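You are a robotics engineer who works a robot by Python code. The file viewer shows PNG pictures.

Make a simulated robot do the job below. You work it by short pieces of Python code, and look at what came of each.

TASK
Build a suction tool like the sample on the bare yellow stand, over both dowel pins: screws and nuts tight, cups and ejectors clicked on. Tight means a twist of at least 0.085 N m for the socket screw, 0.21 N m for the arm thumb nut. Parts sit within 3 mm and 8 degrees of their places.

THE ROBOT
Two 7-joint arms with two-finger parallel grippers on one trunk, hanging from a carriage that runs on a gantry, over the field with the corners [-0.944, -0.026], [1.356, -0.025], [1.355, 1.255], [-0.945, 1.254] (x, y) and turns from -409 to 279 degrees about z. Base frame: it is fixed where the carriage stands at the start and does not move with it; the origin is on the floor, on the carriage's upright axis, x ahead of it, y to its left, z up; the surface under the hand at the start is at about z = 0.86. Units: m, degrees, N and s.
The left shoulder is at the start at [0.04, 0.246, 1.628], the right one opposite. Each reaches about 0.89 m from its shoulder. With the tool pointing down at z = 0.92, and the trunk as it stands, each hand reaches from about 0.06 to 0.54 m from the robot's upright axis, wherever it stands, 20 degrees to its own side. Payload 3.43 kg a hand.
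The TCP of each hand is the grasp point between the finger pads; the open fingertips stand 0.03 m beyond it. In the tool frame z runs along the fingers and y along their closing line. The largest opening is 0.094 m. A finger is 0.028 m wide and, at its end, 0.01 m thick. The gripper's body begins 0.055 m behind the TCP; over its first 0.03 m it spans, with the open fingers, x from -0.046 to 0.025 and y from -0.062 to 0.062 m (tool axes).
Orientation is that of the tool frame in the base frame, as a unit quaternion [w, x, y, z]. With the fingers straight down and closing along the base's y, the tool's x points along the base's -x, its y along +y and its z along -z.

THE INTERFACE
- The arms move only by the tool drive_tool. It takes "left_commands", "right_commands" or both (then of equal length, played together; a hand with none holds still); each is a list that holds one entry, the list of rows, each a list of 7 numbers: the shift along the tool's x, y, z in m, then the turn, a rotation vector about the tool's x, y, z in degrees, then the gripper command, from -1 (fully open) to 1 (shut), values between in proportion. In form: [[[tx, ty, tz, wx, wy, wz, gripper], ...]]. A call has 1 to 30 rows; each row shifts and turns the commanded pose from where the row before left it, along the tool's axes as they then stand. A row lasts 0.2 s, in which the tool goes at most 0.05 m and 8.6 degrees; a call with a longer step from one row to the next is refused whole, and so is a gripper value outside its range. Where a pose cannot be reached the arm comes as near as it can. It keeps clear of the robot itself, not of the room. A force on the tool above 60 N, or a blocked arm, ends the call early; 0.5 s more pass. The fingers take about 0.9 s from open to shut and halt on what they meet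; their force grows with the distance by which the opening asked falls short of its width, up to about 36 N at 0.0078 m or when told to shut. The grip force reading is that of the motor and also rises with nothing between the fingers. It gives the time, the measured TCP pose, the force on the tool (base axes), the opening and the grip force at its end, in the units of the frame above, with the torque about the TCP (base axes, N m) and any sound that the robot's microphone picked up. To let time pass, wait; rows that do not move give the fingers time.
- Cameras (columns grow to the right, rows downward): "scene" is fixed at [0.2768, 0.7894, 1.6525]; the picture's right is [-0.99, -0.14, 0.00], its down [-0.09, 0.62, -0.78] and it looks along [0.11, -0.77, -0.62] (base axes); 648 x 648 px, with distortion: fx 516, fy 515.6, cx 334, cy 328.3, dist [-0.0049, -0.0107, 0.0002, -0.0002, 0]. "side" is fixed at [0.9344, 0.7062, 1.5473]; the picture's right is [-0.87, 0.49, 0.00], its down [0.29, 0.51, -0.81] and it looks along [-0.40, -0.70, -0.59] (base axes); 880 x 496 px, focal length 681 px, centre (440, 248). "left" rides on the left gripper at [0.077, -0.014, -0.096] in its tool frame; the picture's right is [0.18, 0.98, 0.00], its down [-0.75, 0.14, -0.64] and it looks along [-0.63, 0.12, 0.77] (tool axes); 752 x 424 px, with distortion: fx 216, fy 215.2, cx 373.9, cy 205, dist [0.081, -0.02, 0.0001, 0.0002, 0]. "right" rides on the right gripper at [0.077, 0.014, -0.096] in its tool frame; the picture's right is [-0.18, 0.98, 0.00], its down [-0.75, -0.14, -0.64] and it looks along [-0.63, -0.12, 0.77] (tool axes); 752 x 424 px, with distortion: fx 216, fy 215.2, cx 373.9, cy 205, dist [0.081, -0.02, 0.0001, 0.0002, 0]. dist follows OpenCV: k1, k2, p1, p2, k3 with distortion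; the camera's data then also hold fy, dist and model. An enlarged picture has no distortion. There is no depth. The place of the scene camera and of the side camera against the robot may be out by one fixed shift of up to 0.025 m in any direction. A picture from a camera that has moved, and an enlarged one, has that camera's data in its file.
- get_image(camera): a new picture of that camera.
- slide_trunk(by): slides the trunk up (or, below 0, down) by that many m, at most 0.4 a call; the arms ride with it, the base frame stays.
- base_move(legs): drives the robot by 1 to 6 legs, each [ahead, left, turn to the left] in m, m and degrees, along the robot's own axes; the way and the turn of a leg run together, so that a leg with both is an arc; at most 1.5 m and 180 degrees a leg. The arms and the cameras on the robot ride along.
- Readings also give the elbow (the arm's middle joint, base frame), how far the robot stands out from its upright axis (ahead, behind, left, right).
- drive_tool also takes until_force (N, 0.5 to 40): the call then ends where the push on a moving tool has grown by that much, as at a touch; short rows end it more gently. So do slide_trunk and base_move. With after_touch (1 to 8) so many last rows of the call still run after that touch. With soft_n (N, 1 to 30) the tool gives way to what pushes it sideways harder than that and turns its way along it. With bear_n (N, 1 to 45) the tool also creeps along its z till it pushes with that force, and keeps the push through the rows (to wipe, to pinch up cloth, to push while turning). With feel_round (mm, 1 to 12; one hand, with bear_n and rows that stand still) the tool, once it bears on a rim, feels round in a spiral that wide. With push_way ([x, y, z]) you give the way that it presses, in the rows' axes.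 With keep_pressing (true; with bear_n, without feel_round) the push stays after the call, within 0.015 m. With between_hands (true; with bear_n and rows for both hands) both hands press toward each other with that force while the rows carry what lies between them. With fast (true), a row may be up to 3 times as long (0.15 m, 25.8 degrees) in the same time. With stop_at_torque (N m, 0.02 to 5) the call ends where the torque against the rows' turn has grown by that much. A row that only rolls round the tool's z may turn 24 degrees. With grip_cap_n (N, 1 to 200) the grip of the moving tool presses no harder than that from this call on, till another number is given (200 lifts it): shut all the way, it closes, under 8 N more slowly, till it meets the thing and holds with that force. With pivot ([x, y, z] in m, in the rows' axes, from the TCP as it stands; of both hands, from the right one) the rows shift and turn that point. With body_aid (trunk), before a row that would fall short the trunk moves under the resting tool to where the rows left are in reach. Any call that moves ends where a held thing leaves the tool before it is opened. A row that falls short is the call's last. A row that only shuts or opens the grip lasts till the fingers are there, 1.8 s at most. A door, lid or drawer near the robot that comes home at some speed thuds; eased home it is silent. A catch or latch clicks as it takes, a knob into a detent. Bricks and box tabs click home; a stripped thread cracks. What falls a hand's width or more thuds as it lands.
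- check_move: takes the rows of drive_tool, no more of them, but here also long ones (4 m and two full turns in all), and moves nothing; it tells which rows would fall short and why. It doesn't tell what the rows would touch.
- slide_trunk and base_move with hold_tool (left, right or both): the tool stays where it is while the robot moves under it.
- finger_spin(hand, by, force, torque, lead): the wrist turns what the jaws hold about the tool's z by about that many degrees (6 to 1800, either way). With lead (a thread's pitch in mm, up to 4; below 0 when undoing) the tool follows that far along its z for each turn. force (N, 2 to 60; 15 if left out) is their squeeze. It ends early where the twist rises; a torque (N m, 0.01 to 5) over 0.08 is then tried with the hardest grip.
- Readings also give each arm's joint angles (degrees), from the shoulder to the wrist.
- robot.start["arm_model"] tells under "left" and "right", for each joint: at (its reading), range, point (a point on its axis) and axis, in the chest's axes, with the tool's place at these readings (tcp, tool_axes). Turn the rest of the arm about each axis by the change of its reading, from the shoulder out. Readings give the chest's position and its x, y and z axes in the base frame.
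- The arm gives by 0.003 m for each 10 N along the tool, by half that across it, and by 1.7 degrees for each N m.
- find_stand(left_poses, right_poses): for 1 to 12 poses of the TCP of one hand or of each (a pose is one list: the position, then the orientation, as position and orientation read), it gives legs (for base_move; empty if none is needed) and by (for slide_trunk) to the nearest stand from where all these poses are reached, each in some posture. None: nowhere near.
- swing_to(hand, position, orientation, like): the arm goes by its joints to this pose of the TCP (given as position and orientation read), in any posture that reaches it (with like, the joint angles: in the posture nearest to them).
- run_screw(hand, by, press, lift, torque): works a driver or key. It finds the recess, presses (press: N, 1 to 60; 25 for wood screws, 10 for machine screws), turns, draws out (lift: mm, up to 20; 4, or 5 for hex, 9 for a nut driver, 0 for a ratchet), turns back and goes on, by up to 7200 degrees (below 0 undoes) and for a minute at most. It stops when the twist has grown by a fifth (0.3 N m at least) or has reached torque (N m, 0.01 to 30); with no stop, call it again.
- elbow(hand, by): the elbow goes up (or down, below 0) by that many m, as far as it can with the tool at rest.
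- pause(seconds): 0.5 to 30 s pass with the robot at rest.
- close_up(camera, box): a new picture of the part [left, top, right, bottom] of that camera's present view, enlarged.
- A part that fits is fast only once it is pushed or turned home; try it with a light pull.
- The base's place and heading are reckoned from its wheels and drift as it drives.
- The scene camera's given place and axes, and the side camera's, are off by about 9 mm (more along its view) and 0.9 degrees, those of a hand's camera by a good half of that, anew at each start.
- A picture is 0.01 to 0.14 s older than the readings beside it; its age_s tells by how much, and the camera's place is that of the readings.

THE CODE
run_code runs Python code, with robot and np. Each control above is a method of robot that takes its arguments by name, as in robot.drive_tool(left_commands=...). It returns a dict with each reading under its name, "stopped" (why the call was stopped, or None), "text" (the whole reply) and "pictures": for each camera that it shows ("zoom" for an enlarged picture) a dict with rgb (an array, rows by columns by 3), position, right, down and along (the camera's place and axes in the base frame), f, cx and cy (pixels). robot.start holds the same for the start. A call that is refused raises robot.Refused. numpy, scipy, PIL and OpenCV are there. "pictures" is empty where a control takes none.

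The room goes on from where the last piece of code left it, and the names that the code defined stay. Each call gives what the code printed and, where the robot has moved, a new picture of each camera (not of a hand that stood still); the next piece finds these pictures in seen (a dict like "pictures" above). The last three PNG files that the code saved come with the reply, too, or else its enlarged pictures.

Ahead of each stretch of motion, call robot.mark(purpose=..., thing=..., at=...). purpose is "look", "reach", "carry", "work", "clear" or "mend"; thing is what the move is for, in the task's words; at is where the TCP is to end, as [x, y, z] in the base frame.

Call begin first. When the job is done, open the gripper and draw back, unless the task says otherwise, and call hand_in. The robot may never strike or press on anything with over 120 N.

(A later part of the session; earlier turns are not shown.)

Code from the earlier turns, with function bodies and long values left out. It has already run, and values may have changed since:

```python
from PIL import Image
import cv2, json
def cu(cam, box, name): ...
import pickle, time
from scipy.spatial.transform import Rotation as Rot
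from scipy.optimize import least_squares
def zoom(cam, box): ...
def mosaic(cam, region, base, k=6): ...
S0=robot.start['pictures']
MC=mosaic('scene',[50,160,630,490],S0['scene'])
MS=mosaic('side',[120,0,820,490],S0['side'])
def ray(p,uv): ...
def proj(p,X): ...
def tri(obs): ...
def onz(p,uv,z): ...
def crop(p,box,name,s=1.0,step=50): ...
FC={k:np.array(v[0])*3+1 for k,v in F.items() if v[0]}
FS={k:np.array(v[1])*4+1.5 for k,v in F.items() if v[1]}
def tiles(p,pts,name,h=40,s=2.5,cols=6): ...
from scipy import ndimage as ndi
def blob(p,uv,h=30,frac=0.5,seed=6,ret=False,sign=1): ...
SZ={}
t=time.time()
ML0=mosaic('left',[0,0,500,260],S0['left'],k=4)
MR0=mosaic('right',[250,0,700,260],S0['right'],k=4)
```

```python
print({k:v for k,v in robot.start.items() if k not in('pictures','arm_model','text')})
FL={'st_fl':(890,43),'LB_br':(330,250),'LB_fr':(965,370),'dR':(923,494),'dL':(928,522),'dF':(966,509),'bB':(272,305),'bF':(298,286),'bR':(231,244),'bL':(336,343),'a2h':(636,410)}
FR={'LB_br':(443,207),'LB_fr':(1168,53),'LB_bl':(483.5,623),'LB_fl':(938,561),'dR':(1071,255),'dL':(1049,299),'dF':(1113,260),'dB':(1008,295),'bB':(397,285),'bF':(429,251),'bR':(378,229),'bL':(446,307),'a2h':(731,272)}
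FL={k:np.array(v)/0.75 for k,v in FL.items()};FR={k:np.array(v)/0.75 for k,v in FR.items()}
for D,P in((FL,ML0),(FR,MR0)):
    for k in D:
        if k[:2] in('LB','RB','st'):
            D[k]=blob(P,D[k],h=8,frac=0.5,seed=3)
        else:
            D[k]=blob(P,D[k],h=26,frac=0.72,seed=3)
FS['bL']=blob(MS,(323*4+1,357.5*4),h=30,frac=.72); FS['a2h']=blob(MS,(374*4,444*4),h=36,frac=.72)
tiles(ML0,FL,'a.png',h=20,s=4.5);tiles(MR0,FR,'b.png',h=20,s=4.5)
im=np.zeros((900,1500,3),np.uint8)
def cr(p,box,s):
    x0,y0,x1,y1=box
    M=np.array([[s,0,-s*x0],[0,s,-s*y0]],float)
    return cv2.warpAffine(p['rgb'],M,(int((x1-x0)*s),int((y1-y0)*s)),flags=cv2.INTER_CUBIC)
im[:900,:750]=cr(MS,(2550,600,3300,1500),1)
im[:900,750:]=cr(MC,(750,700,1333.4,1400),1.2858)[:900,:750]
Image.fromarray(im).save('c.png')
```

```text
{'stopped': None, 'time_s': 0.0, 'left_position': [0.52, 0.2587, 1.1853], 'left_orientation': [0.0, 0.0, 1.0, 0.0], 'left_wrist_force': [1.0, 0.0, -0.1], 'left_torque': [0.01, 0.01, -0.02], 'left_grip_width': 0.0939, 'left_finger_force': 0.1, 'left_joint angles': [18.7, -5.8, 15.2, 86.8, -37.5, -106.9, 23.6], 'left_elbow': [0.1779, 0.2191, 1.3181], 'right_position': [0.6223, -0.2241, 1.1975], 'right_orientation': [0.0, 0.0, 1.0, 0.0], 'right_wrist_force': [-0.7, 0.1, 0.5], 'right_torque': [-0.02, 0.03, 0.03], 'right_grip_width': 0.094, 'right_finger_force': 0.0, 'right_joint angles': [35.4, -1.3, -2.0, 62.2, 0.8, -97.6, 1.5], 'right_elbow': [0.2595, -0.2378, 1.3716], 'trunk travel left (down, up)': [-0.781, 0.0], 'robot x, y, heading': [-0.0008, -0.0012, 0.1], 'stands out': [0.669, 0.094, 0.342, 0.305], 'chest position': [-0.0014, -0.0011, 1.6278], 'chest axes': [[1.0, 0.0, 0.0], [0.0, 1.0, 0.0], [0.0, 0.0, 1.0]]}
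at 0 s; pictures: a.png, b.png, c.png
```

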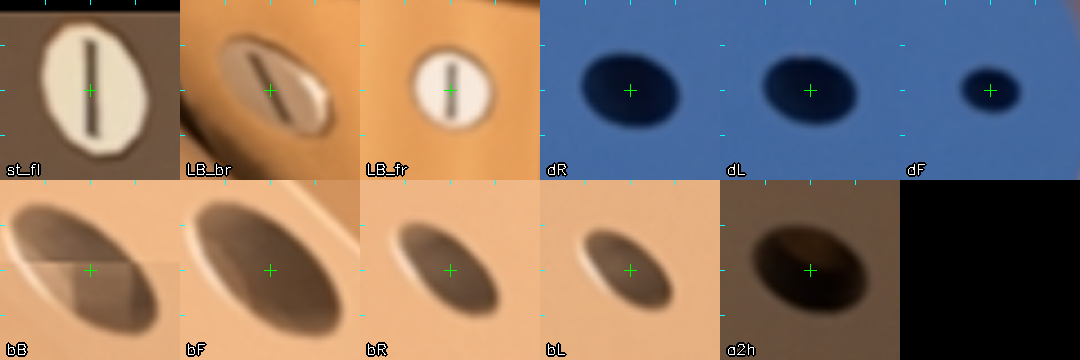

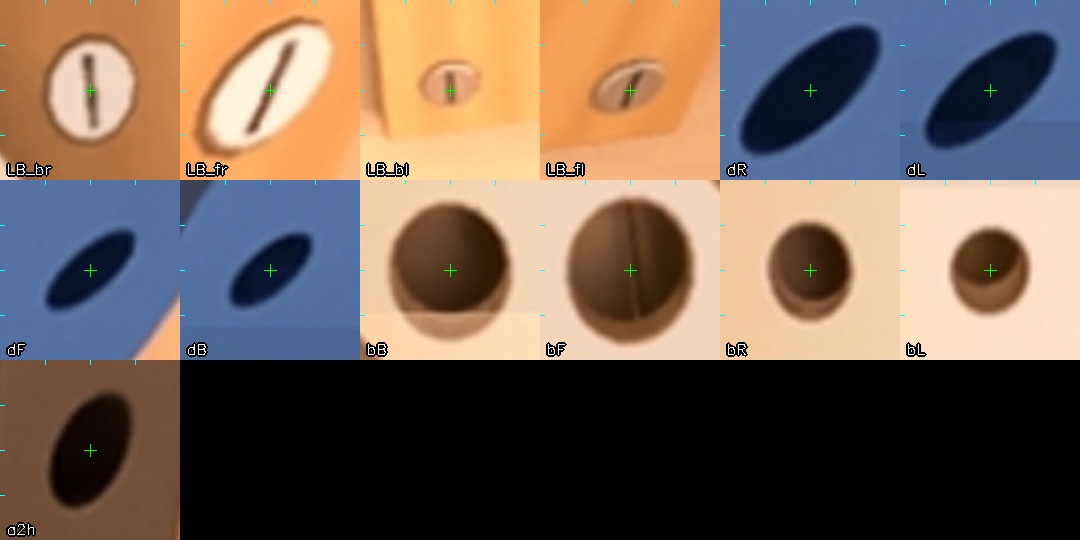

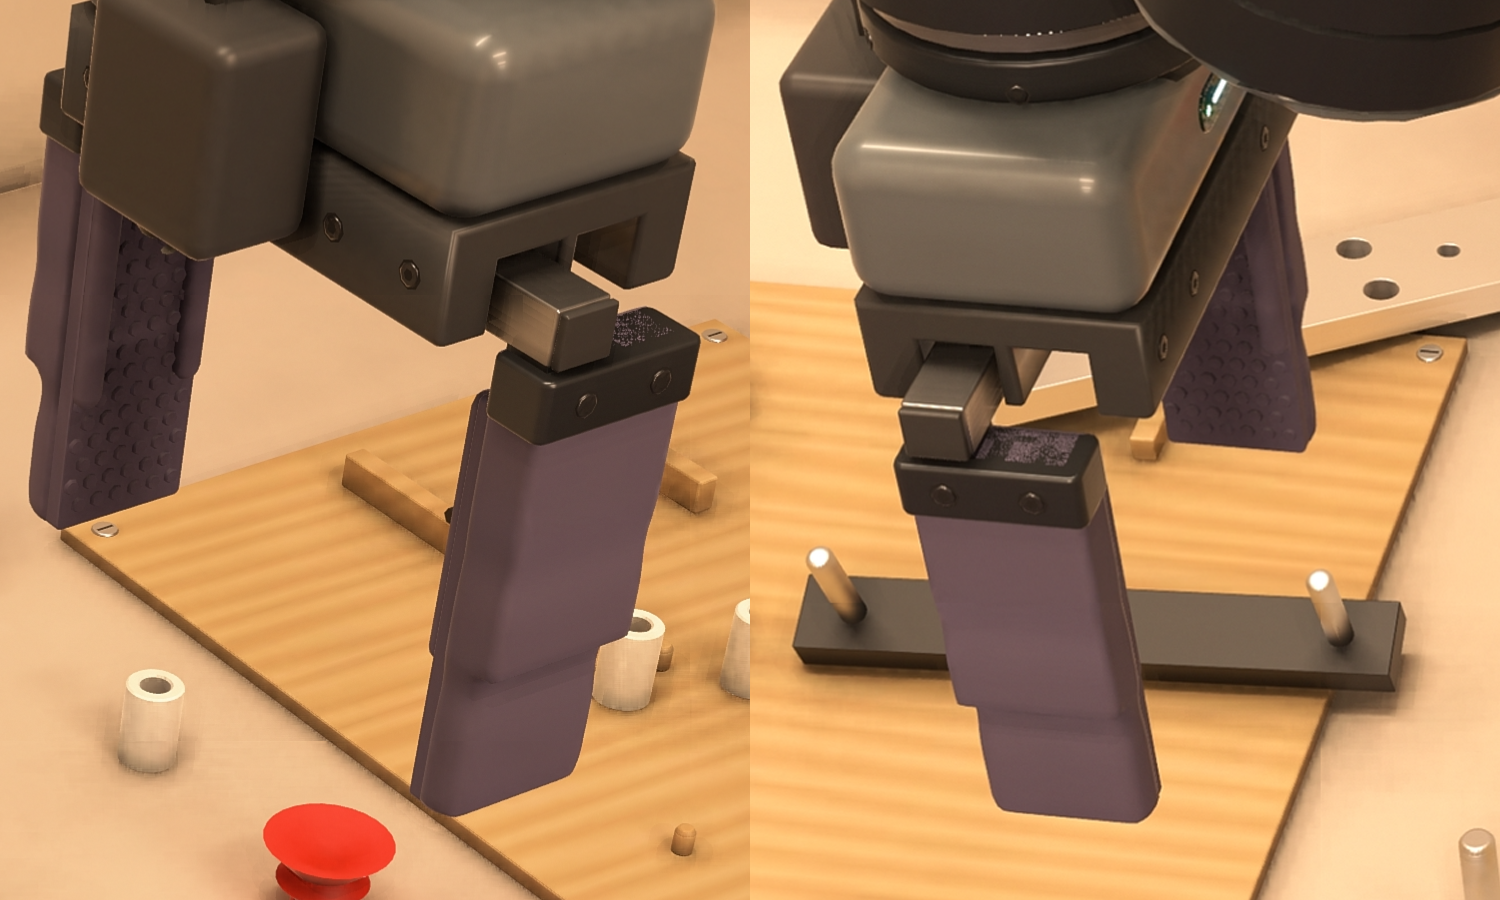

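```python
def camR(p): 
    R=np.stack([p['right'],p['down'],p['along']],1); U,_,Vt=np.linalg.svd(R); return U@Vt
def q2R(q): return Rot.from_quat([q[1],q[2],q[3],q[0]]).as_matrix()
def R2q(R):
    q=Rot.from_matrix(R).as_quat(); return [q[3],q[0],q[1],q[2]]
def nrm(p,uv):
    o,d=ray(p,uv); c=np.linalg.solve(np.stack([p['right'],p['down'],p['along']],1),d); return c[:2]/c[2]
RD=np.diag([-1.,1,-1])
# nominal mounts (tool frame), mirror mean
Rl=RD.T@camR(ML0); Rr=RD.T@camR(MR0); My=np.diag([1,-1,1.]); Mx=np.diag([-1,1,1.])
Rm=(Rl+My@Rr@Mx)/2; U,_,Vt=np.linalg.svd(Rm); Rm=U@Vt
MOUNT={'left':(np.array([.077,-.014,-.096]),Rm),'right':(np.array([.077,.014,-.096]),My@Rm@Mx)}
print(Rm, Rot.from_matrix(Rl.T@Rm).as_rotvec())
# views: name -> dict(cam, pose key); poses: key-> (hand,p,R,base)
POSES={'L0':('left',np.array([0.5194,0.2579,1.1857]),RD,0),'R0':('right',np.array([0.6223,-0.2246,1.197]),RD,0)}
OBS=[] # (cam, posekey or None, pointname, normalized xy, sigma(rad), toolpose key or None)
def addobs(cam,pk,p,D,sig,tp=None):
    for k,uv in D.items(): OBS.append((cam,pk,k,nrm(p,uv),sig/p['f'],tp))
addobs('scene',None,MC,FC,0.6);addobs('side',None,MS,FS,0.6)
FL2={k:v for k,v in FL.items() if k!='bB'};FR2={k:v for k,v in FR.items() if k!='bB'}
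addobs('left','L0',ML0,FL2,0.6);addobs('right','R0',MR0,FR2,0.6)
TP={'t+-':(.0133,-.047,.0295),'t--':(-.0133,-.047,.0295),'t++':(.0133,.047,.0295),'t-+':(-.0133,.047,.0295)}
addobs('left','L0',ML0,{'t+-':np.array((892,402))/.75,'t++':np.array((1344,485))/.75,'t-+':np.array((1299,583))/.75},3,'L0')
addobs('right','R0',MR0,{'t+-':np.array((170,519))/.75,'t--':np.array((212,612))/.75,'t++':np.array((619,443))/.75,'t-+':np.array((613,550))/.75},3,'R0')
addobs('side',None,MS,{'t--':(2550+62,600+527),'t+-':(2550+178,600+490)},3,'L0')
addobs('scene',None,MC,{'t--':(750+418/1.2858,700+441/1.2858),'t+-':(750+556/1.2858,700+451/1.2858)},3,'L0')
FIX={'scene':(MC['position'],camR(MC)),'side':(MS['position'],camR(MS))}
PTS={}
for k in set(FC)|set(FS):
    o=[(P,D[k]) for P,D in((MC,FC),(MS,FS),(ML0,FL),(MR0,FR)) if k in D]
    PTS[k]=tri(o)[0] if len(o)>1 else onz(*o[0],0.875)
LEVEL=[['LB_fl','LB_fr','LB_bl','LB_br','RB_fl','RB_fr','RB_bl','RB_br'],['st_fl','st_fr','st_br','st_bl'],['hF','hB','hL','hR'],['smB','smF']]
CAL={c:np.zeros(6) for c in['scene','side','left','right']}
DP={}; DB={}
def rv(v): return Rot.from_rotvec(v).as_matrix()
def BA(sp=0.0006,sr=0.001,verbose=True):
    names=[k for k in PTS]; pks=list(POSES); bs=sorted({v[3] for v in POSES.values()}-{0})
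    x0=np.concatenate([CAL[c] for c in CAL]+[PTS[k] for k in names]+[DP.get(k,np.zeros(6)) for k in pks]+[DB.get(b,np.zeros(3)) for b in bs]+[np.zeros(3)])
    def unpack(x):
        i=0;C={};P={};D={};B={0:np.zeros(3)}
        for c in CAL: C[c]=x[i:i+6];i+=6
        for k in names: P[k]=x[i:i+3];i+=3
        for k in pks: D[k]=x[i:i+6];i+=6
        for b in bs: B[b]=x[i:i+3];i+=3
        return C,P,D,B,x[i:]
    def res(x):
        C,P,D,B,ft=unpack(x); r=[]
        T={}
        for k in pks:
            h,p,R,b=POSES[k]; Rb=rv([0,0,B[b][2]]); c0=np.array([.39,.09,0])
            T[k]=(Rb@(p+D[k][:3]-c0)+c0+[B[b][0],B[b][1],0],Rb@rv(D[k][3:])@R); r+=list(D[k][:3]/sp)+list(D[k][3:]/sr)
        CP={(c,None):(FIX[c][0]+C[c][:3],FIX[c][1]@rv(C[c][3:])) for c in FIX}
        for k in pks:
            h=POSES[k][0]; p,R=T[k]; CP[h,k]=(p+R@(MOUNT[h][0]+C[h][:3]),R@MOUNT[h][1]@rv(C[h][3:]))
        for cam,pk,k,xy,sg,tp in OBS:
            if tp is None: X=P[k]
            else:
                t=np.array(TP[k]); 
                if k[0]=='t': t=t+np.sign(t)*ft
                X=T[tp][0]+T[tp][1]@t
            o,R=CP[cam,pk]; c=R.T@(X-o); r+=[(c[0]/c[2]-xy[0])/sg,(c[1]/c[2]-xy[1])/sg]
        for c in C:
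            a,b=(0.012,0.012) if c in FIX else (0.004,0.007)
            r+=list(C[c][:3]/a)+list(C[c][3:]/b)
        for b in bs: r+=[B[b][0]/.01,B[b][1]/.01,B[b][2]/.02]
        r+=list(ft/0.0005)
        for L in LEVEL:
            z=np.array([P[k][2] for k in L]); r+=list((z-z.mean())/0.0001)
        return np.array(r)
    s=least_squares(res,x0,loss='soft_l1',f_scale=2.0,x_scale=0.001,max_nfev=40)
    C,P,D,B,ft=unpack(s.x)
    CAL.update(C);PTS.update(P);DP.update(D);DB.update(B)
    r=res(s.x)[6*len(pks):][:2*len(OBS)].reshape(-1,2)
    if verbose:
        print('rms',np.sqrt((r**2).mean()),'ft',ft.round(4))
        for o,e in zip(OBS,r):
            if np.abs(e).max()>2.5: print('  big',o[0],o[1],o[2],e.round(1))
        for c in C: print(c,(C[c][:3]*1000).round(1),np.degrees(C[c][3:]).round(2))
        print({b:B[b].round(4) for b in bs})
    return s
s=BA()
for k in sorted(PTS): print(k,PTS[k].round(4))
print(DP)
```

```text
[[ 1.84208070e-01 -7.53558522e-01 -6.31044326e-01]
 [ 9.82886874e-01  1.41804881e-01  1.17578774e-01]
 [ 8.82678883e-04 -6.41904144e-01  7.66784383e-01]] [ 0.00031771  0.00078949 -0.00066626]
rms 0.2366781688040614 ft [ 0.0001  0.0006 -0.0001]
scene [14.2  3.2 -2.9] [ 0.2 -0.   0.4]
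side [16.2 -2.4 -6.8] [-0.07 -0.16  0.1 ]
left [-6.7  2.6 -0.7] [ 0.59 -0.06 -0.14]
right [ 0.6 -5.3  3.1] [ 0.45  0.12 -0.09]
{}
LB_bl [ 0.9147 -0.1864  0.867 ]
LB_br [ 0.6052 -0.1858  0.867 ]
LB_fl [0.915  0.1731 0.867 ]
LB_fr [0.6057 0.1736 0.867 ]
RB_bl [ 0.2059 -0.1553  0.867 ]
RB_br [-0.0535 -0.1548  0.867 ]
RB_fl [0.2063 0.1742 0.867 ]
RB_fr [-0.0531  0.1746  0.867 ]
a1h [ 0.871  -0.0614  0.8828]
a2h [ 0.6644 -0.0292  0.8815]
bB [ 0.6369 -0.2174  0.8818]
bF [ 0.6226 -0.1969  0.8818]
bL [ 0.6525 -0.1911  0.884 ]
bR [ 0.6069 -0.2231  0.8797]
dB [0.7032 0.1251 0.8884]
dF [0.6967 0.1803 0.8824]
dL [0.7122 0.1539 0.8834]
dR [0.6877 0.1515 0.8875]
hB [0.4059 0.0717 0.9101]
hF [0.4059 0.0967 0.9101]
hL [0.4339 0.0841 0.9102]
hR [0.378  0.0842 0.9101]
smB [ 0.4054 -0.2381  0.9338]
smF [ 0.4054 -0.2131  0.9338]
st_bl [0.4549 0.0352 0.8692]
st_br [0.357  0.0354 0.8692]
st_fl [0.455  0.133  0.8692]
st_fr [0.3572 0.1332 0.8692]
w1 [0.1714 0.1445 0.8779]
w2 [0.1217 0.1446 0.8781]
{'L0': array([-3.10456076e-05, -3.75498778e-05,  1.17825499e-04, -5.18249678e-05,
        1.94086365e-04, -5.77921863e-05]), 'R0': array([-3.31228449e-05,  3.54715212e-05, -9.40347882e-05, -9.82900914e-07,
        1.35111428e-04,  2.12880563e-04])}
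at 0 s; pictures: none, as the robot has not moved
```

```python
def toolpose(pk):
    h,p,R,b=POSES[pk]; B=DB.get(b,np.zeros(3)); D=DP.get(pk,np.zeros(6)); Rb=rv([0,0,B[2]]); c0=np.array([.39,.09,0])
    return Rb@(p+D[:3]-c0)+c0+[B[0],B[1],0],Rb@rv(D[3:])@R
def cal(p,cam,pk=None):
    if cam in FIX: o,R=FIX[cam][0]+CAL[cam][:3],FIX[cam][1]@rv(CAL[cam][3:])
    else:
        t,Rt=toolpose(pk) if isinstance(pk,str) else pk
        o,R=t+Rt@(MOUNT[cam][0]+CAL[cam][:3]),Rt@MOUNT[cam][1]@rv(CAL[cam][3:])
    q=dict(p); q.update(position=o,right=R[:,0],down=R[:,1],along=R[:,2]); return q
mc,ms=cal(MC,'scene'),cal(MS,'side')
Image.fromarray(cr(MS,(1480,580,2520,1400),1.4)).save('a.png')
Image.fromarray(cr(MS,(960,1100,1700,1700),2)).save('b.png')
Image.fromarray(cr(MC,(1380,700,2130,1100),2)).save('c.png')
```

```text
at 0 s; pictures: a.png, b.png, c.png
```

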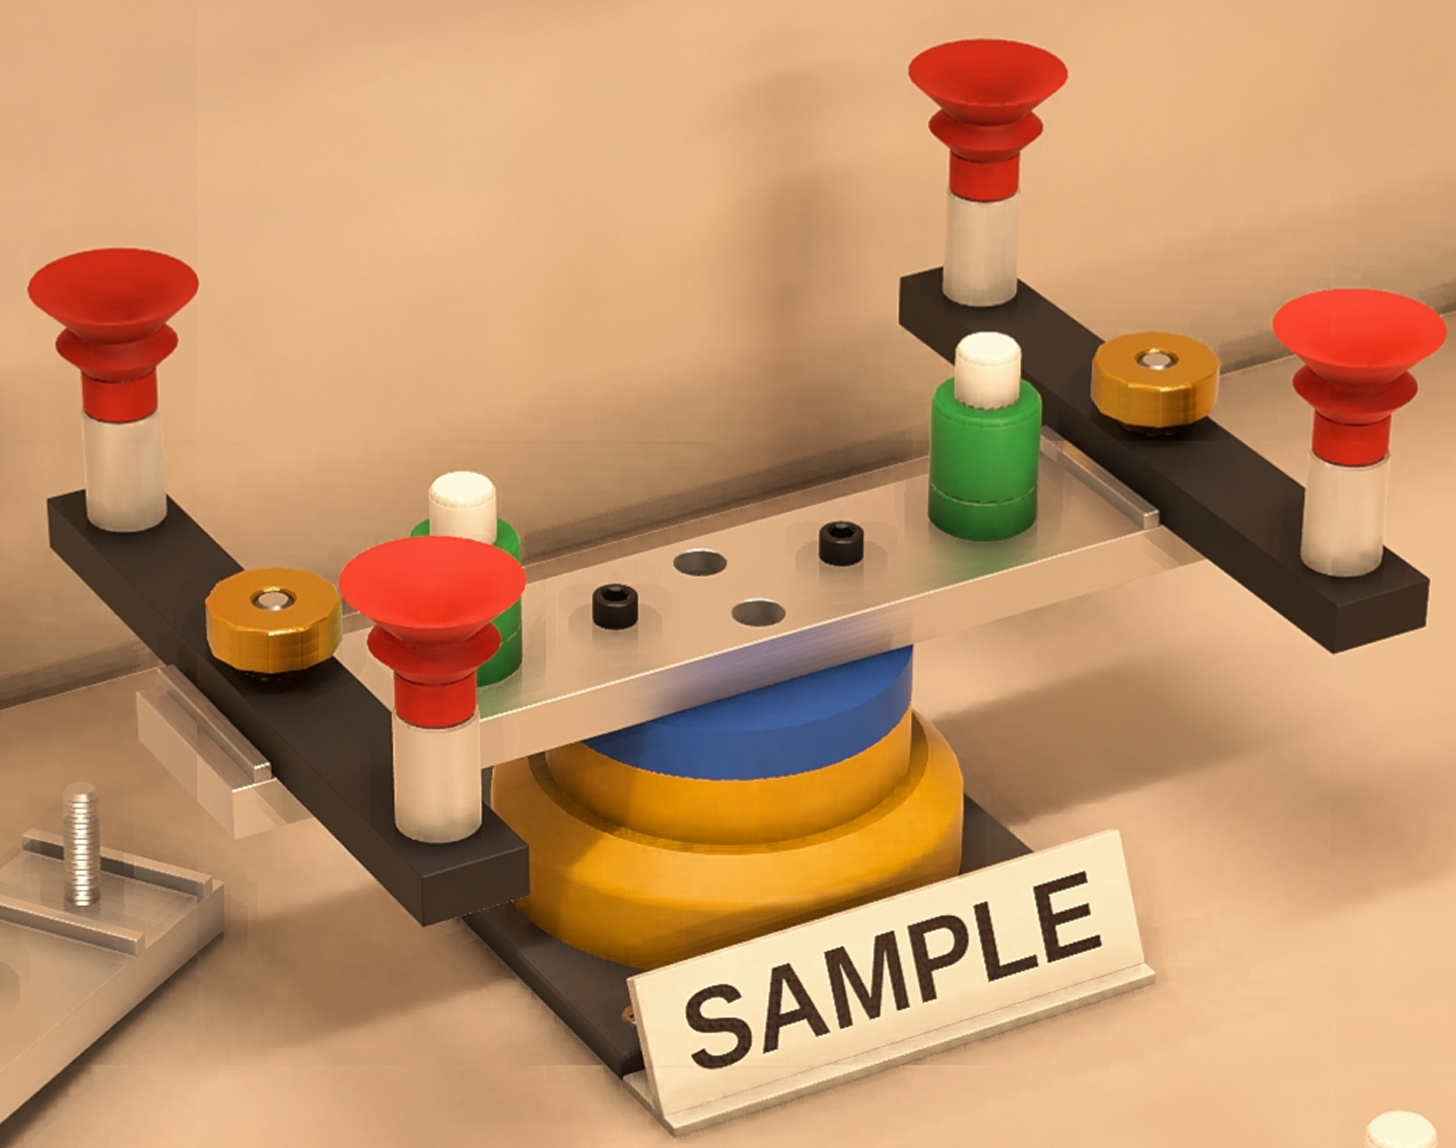

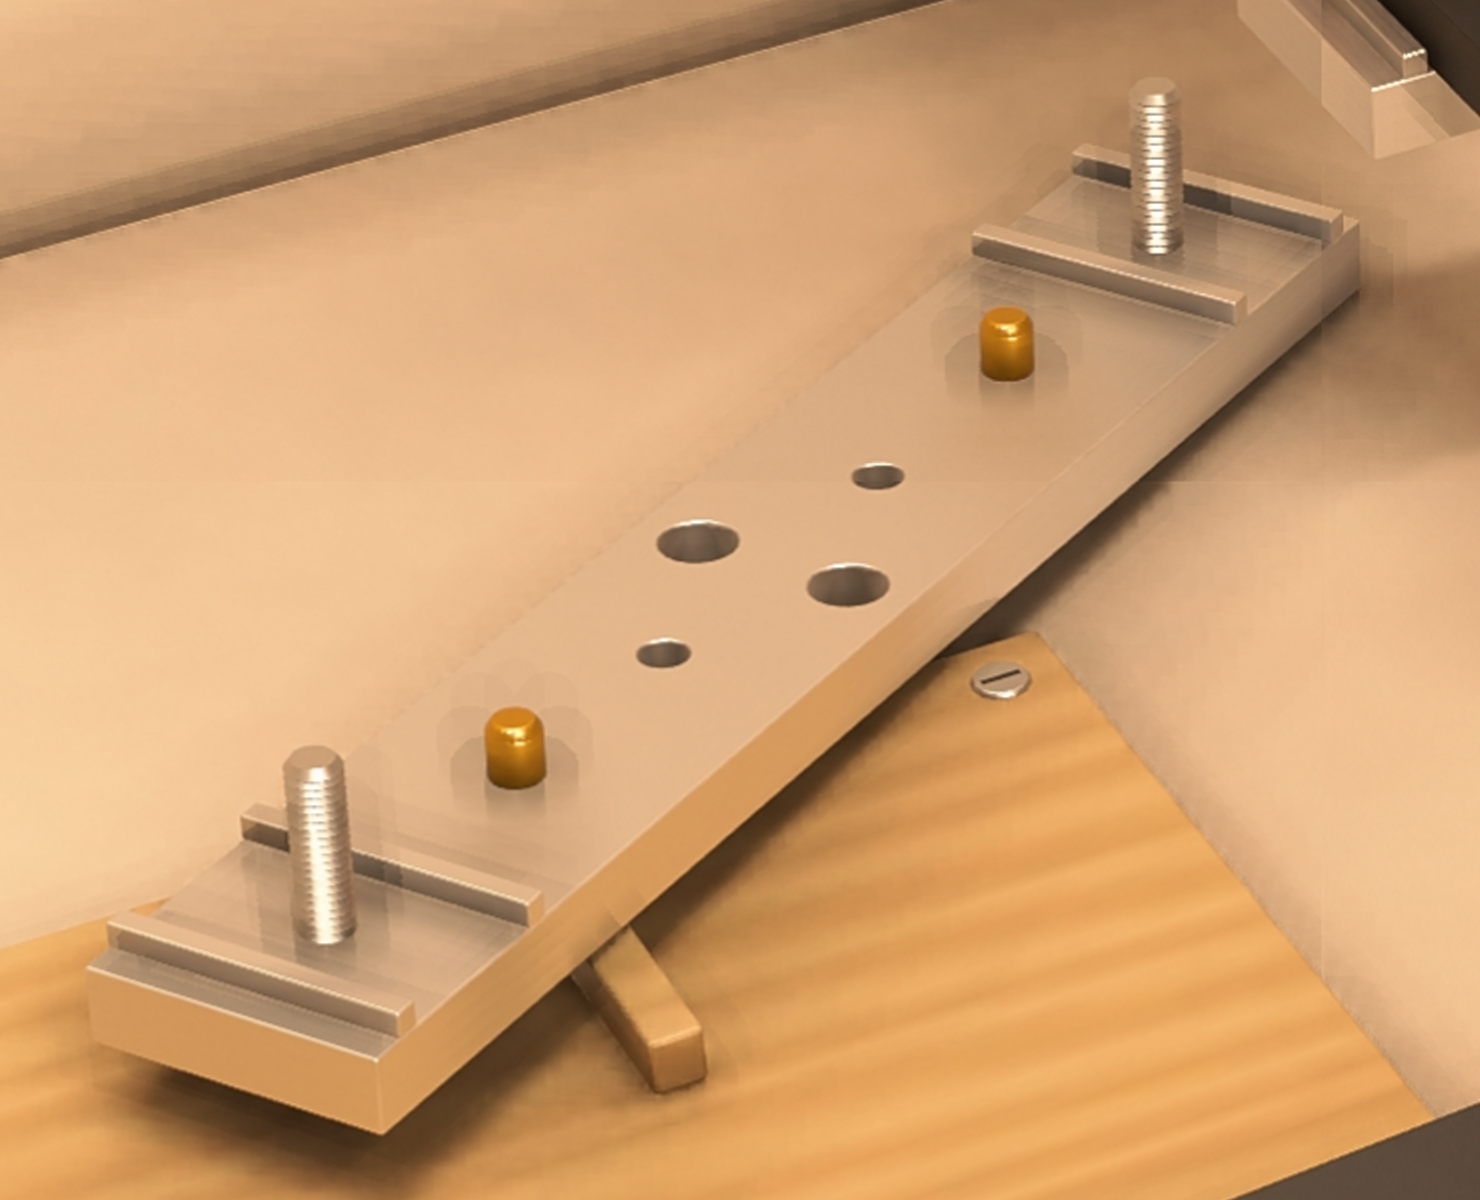

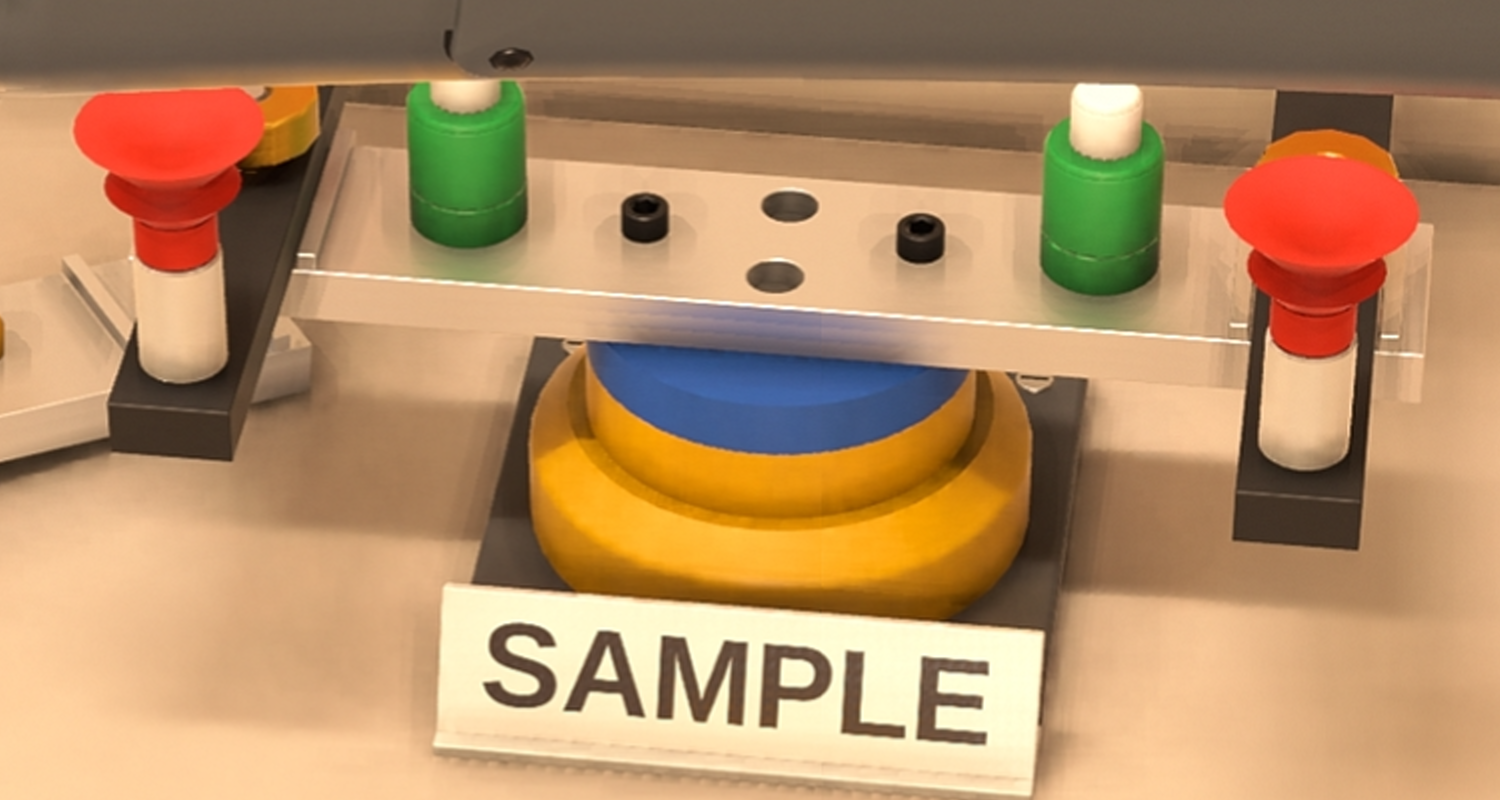

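```python
G={'pin1':((438,452),(534,440)),'pin2':((1106,464),(953,242)),'nut1':((436,499),(565,480)),'nut2':((198,547),(406,633)),
'sl1':((484,413),(524,398)),'sl2':((696,409),(675,322)),'sl3':((826,449),(795,307)),'sl4':((864,462),(829,304)),
'ej1':((602,408),(620,348)),'ej2':((71,353),(29,539)),
'cup1':((684,463),(719,360)),'cup2':((705,526),(789,394)),'cup3':((778,597),(891,412)),'cup4':((1013,406),(862,234)),
'sc1':((934,559),(950,338)),'sc2':((990,565),(981,326))}
GC={k:np.array(v[0])*3.+1 for k,v in G.items()};GS={k:np.array(v[1])*4.+1.5 for k,v in G.items()}
def tiles2(p,pts,name,box=(-75,-55,75,135),s=1.7,cols=6,marks=None):
    ims=[]
    for k,uv in pts.items():
        x0,y0=uv[0]+box[0],uv[1]+box[1]
        t=cr(p,(x0,y0,x0+box[2]-box[0]+1e-6,y0+box[3]-box[1]+1e-6),s)
        if marks is None:
            c=(int(-box[0]*s),int(-box[1]*s)); cv2.drawMarker(t,c,(0,255,0),0,12,1)
        else:
            for curve in marks(k):
                q=(proj(p,curve)-[x0,y0])*s
                for a in q: cv2.circle(t,(int(round(a[0]*8)),int(round(a[1]*8))),5,(0,255,255),-1,cv2.LINE_AA,3)
        cv2.putText(t,str(k),(4,t.shape[0]-5),0,0.5,(0,0,0),3);cv2.putText(t,str(k),(4,t.shape[0]-5),0,0.5,(255,255,255),1)
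        ims.append(t)
    while len(ims)%cols: ims.append(np.zeros_like(ims[0]))
    Image.fromarray(np.vstack([np.hstack(ims[i:i+cols]) for i in range(0,len(ims),cols)])).save(name)
tiles2(MC,GC,'a.png');tiles2(MS,GS,'b.png',box=(-85,-55,85,175),s=1.5)
for k in G:
    X,e=tri([(mc,GC[k]),(ms,GS[k])]); print(k,X.round(4),round(e[0]*2000,1))
```

```text
pin1 [0.5299 0.0567 0.8936] 0.2
pin2 [-0.1467 -0.0127  0.8954] 1.3
nut1 [0.5226 0.103  0.874 ] 0.7
nut2 [0.7366 0.1929 0.8724] 0.3
sl1 [ 0.4968 -0.0168  0.8843] 0.8
sl2 [ 0.2678 -0.055   0.883 ] 0.1
sl3 [ 0.1318 -0.0033  0.8897] 0.2
sl4 [0.0951 0.0136 0.892 ] 0.4
ej1 [ 0.3685 -0.0258  0.8987] 0.5
ej2 [ 0.9864 -0.0424  0.8971] 0.3
cup1 [0.2771 0.0337 0.8872] 0.1
cup2 [0.2531 0.1171 0.8875] 1.5
cup3 [0.1857 0.1931 0.8891] 0.6
cup4 [-0.074  -0.097   0.8882] 1.6
sc1 [0.0459 0.1434 0.904 ] 0.2
sc2 [-0.0032  0.1442  0.9043] 0.3
at 0 s; pictures: a.png, b.png
```

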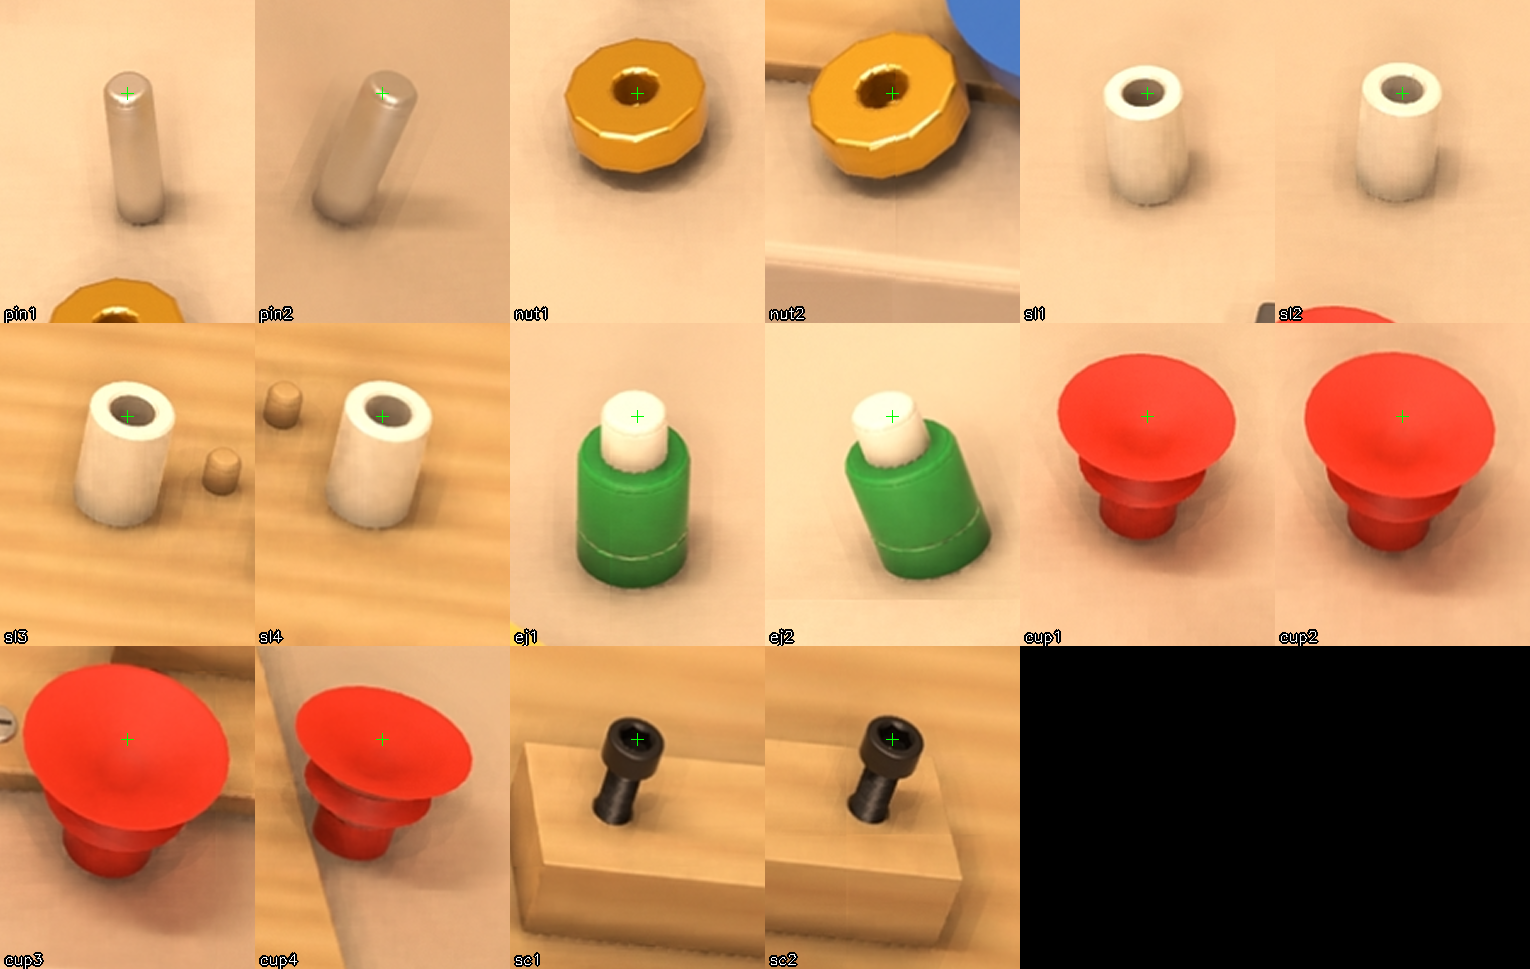

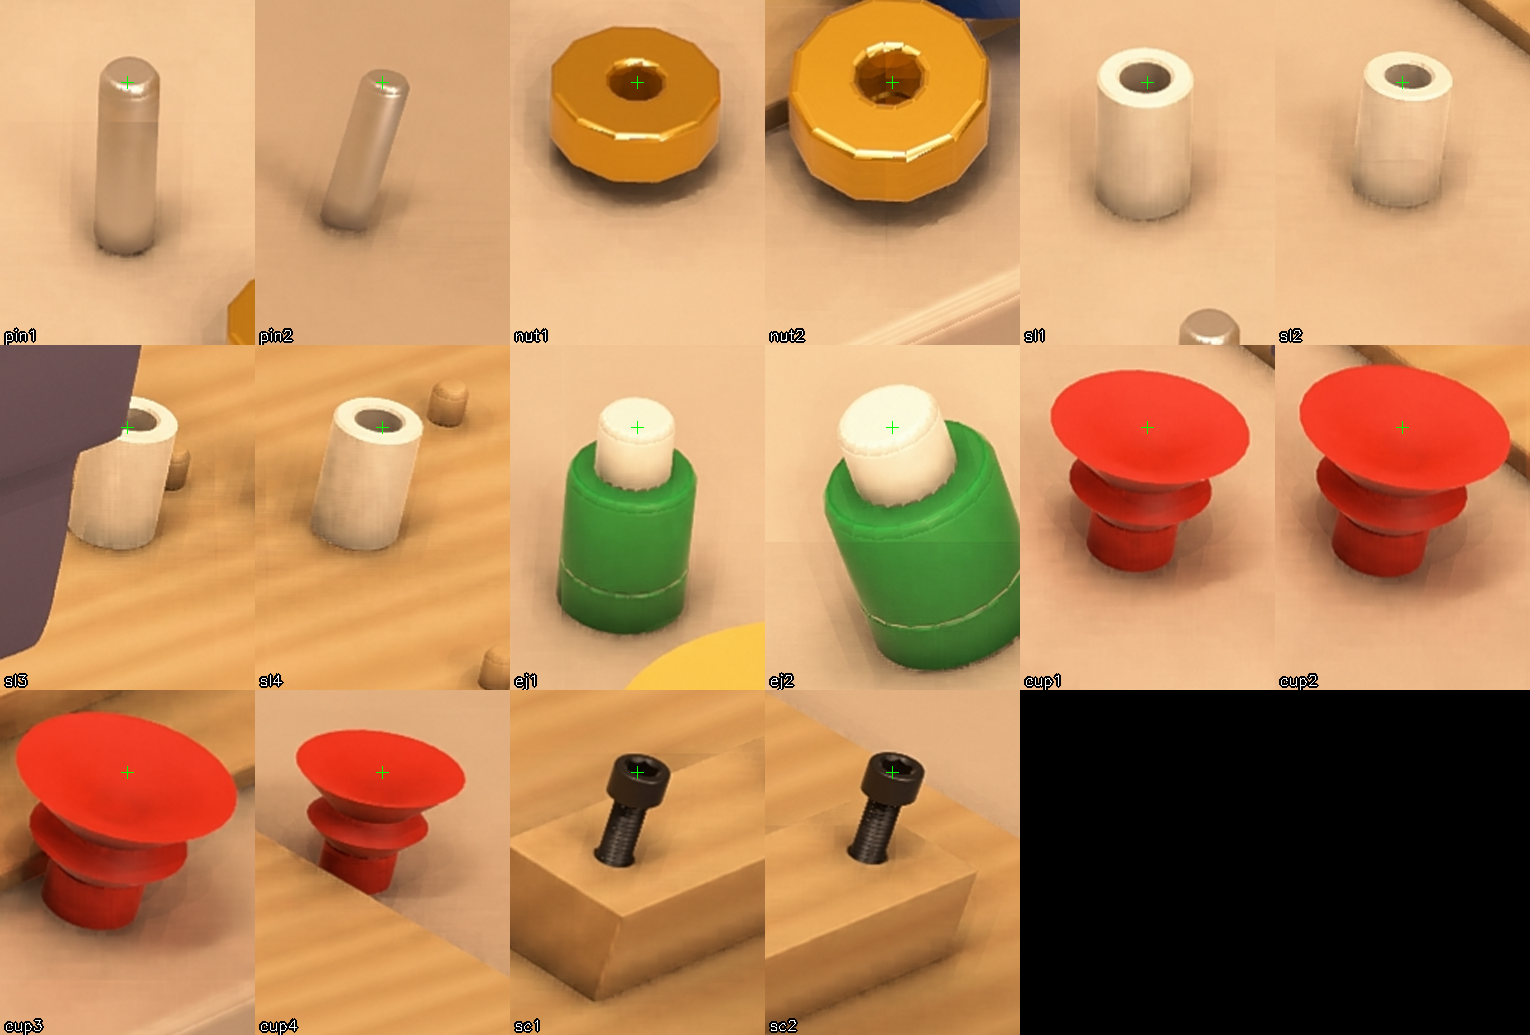

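```python
tc=[(127,86.5),(388,87),(635,88),(883,88),(1143,92),(1402,89),(132,410),(388,410),(634,410),(884,410),(1147,416),(1400,422),(126,746),(384,742),(635,738),(893,737)]
ts=[(130,72),(385,80),(636,81),(890,76),(1145,77),(1408,76),(132,420),(379,420),(637,417),(888,418),(1150,427),(1405,427),(126,778),(381,769),(641,769),(895,767)]
PART={};GC2={};GS2={}
for i,k in enumerate(G):
    a,b=i%6,i//6
    GC2[k]=GC[k]+(np.array(tc[i])-[127.5+255*a,93.5+323*b])/1.7
    GS2[k]=GS[k]+(np.array(ts[i])-[127.5+255*a,82.5+345*b])/1.5
    X,e=tri([(mc,GC2[k]),(ms,GS2[k])]); PART[k]=X; print(k,X.round(4),round(e[0]*2000,1))
def circ(c,r,n=28,R=np.eye(3)):
    a=np.linspace(0,2*np.pi,n,endpoint=False); return np.array(c)+(np.stack([r*np.cos(a),r*np.sin(a),0*a],1))@R.T
PROF={'pin':[(0,.004),(-.001,.005),(-.034,.005),(-.035,.004)],'nut':[(0,.015),(0,.005),(-.010,.015)],'sl':[(0,.009),(0,.0048),(-.025,.009)],
'ej':[(0,.007),(-.012,.012),(-.040,.012)],'cup':[(0,.018),(-.013,.013),(-.028,.008)],'sc':[(0,.005),(-.006,.005),(-.020,.003)]}
def mk(k):
    return [circ(PART[k]+[0,0,dz],r) for dz,r in PROF[k.rstrip('1234')]]
tiles2(mc,GC,'a.png',marks=mk);tiles2(ms,GS,'b.png',box=(-85,-55,85,175),s=1.5,marks=mk)
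```

```text
pin1 [0.5297 0.057  0.896 ] 0.3
pin2 [-0.1477 -0.0134  0.896 ] 0.2
nut1 [0.5231 0.103  0.8749] 0.1
nut2 [0.7374 0.1939 0.8753] 0.2
sl1 [ 0.4975 -0.0162  0.8857] 0.0
sl2 [ 0.268  -0.0534  0.8856] 0.0
sl3 [ 0.1312 -0.0033  0.8914] 0.2
sl4 [0.0938 0.0114 0.892 ] 0.1
ej1 [ 0.3692 -0.0252  0.9014] 0.0
ej2 [ 0.9864 -0.0408  0.9005] 0.2
cup1 [0.2772 0.0344 0.8878] 0.3
cup2 [0.2535 0.1183 0.888 ] 0.5
cup3 [0.1858 0.1933 0.8879] 0.2
cup4 [-0.0744 -0.0975  0.888 ] 0.3
sc1 [0.0469 0.1445 0.9057] 0.1
sc2 [-0.0028  0.1446  0.9057] 0.0
at 0 s; pictures: a.png, b.png
```

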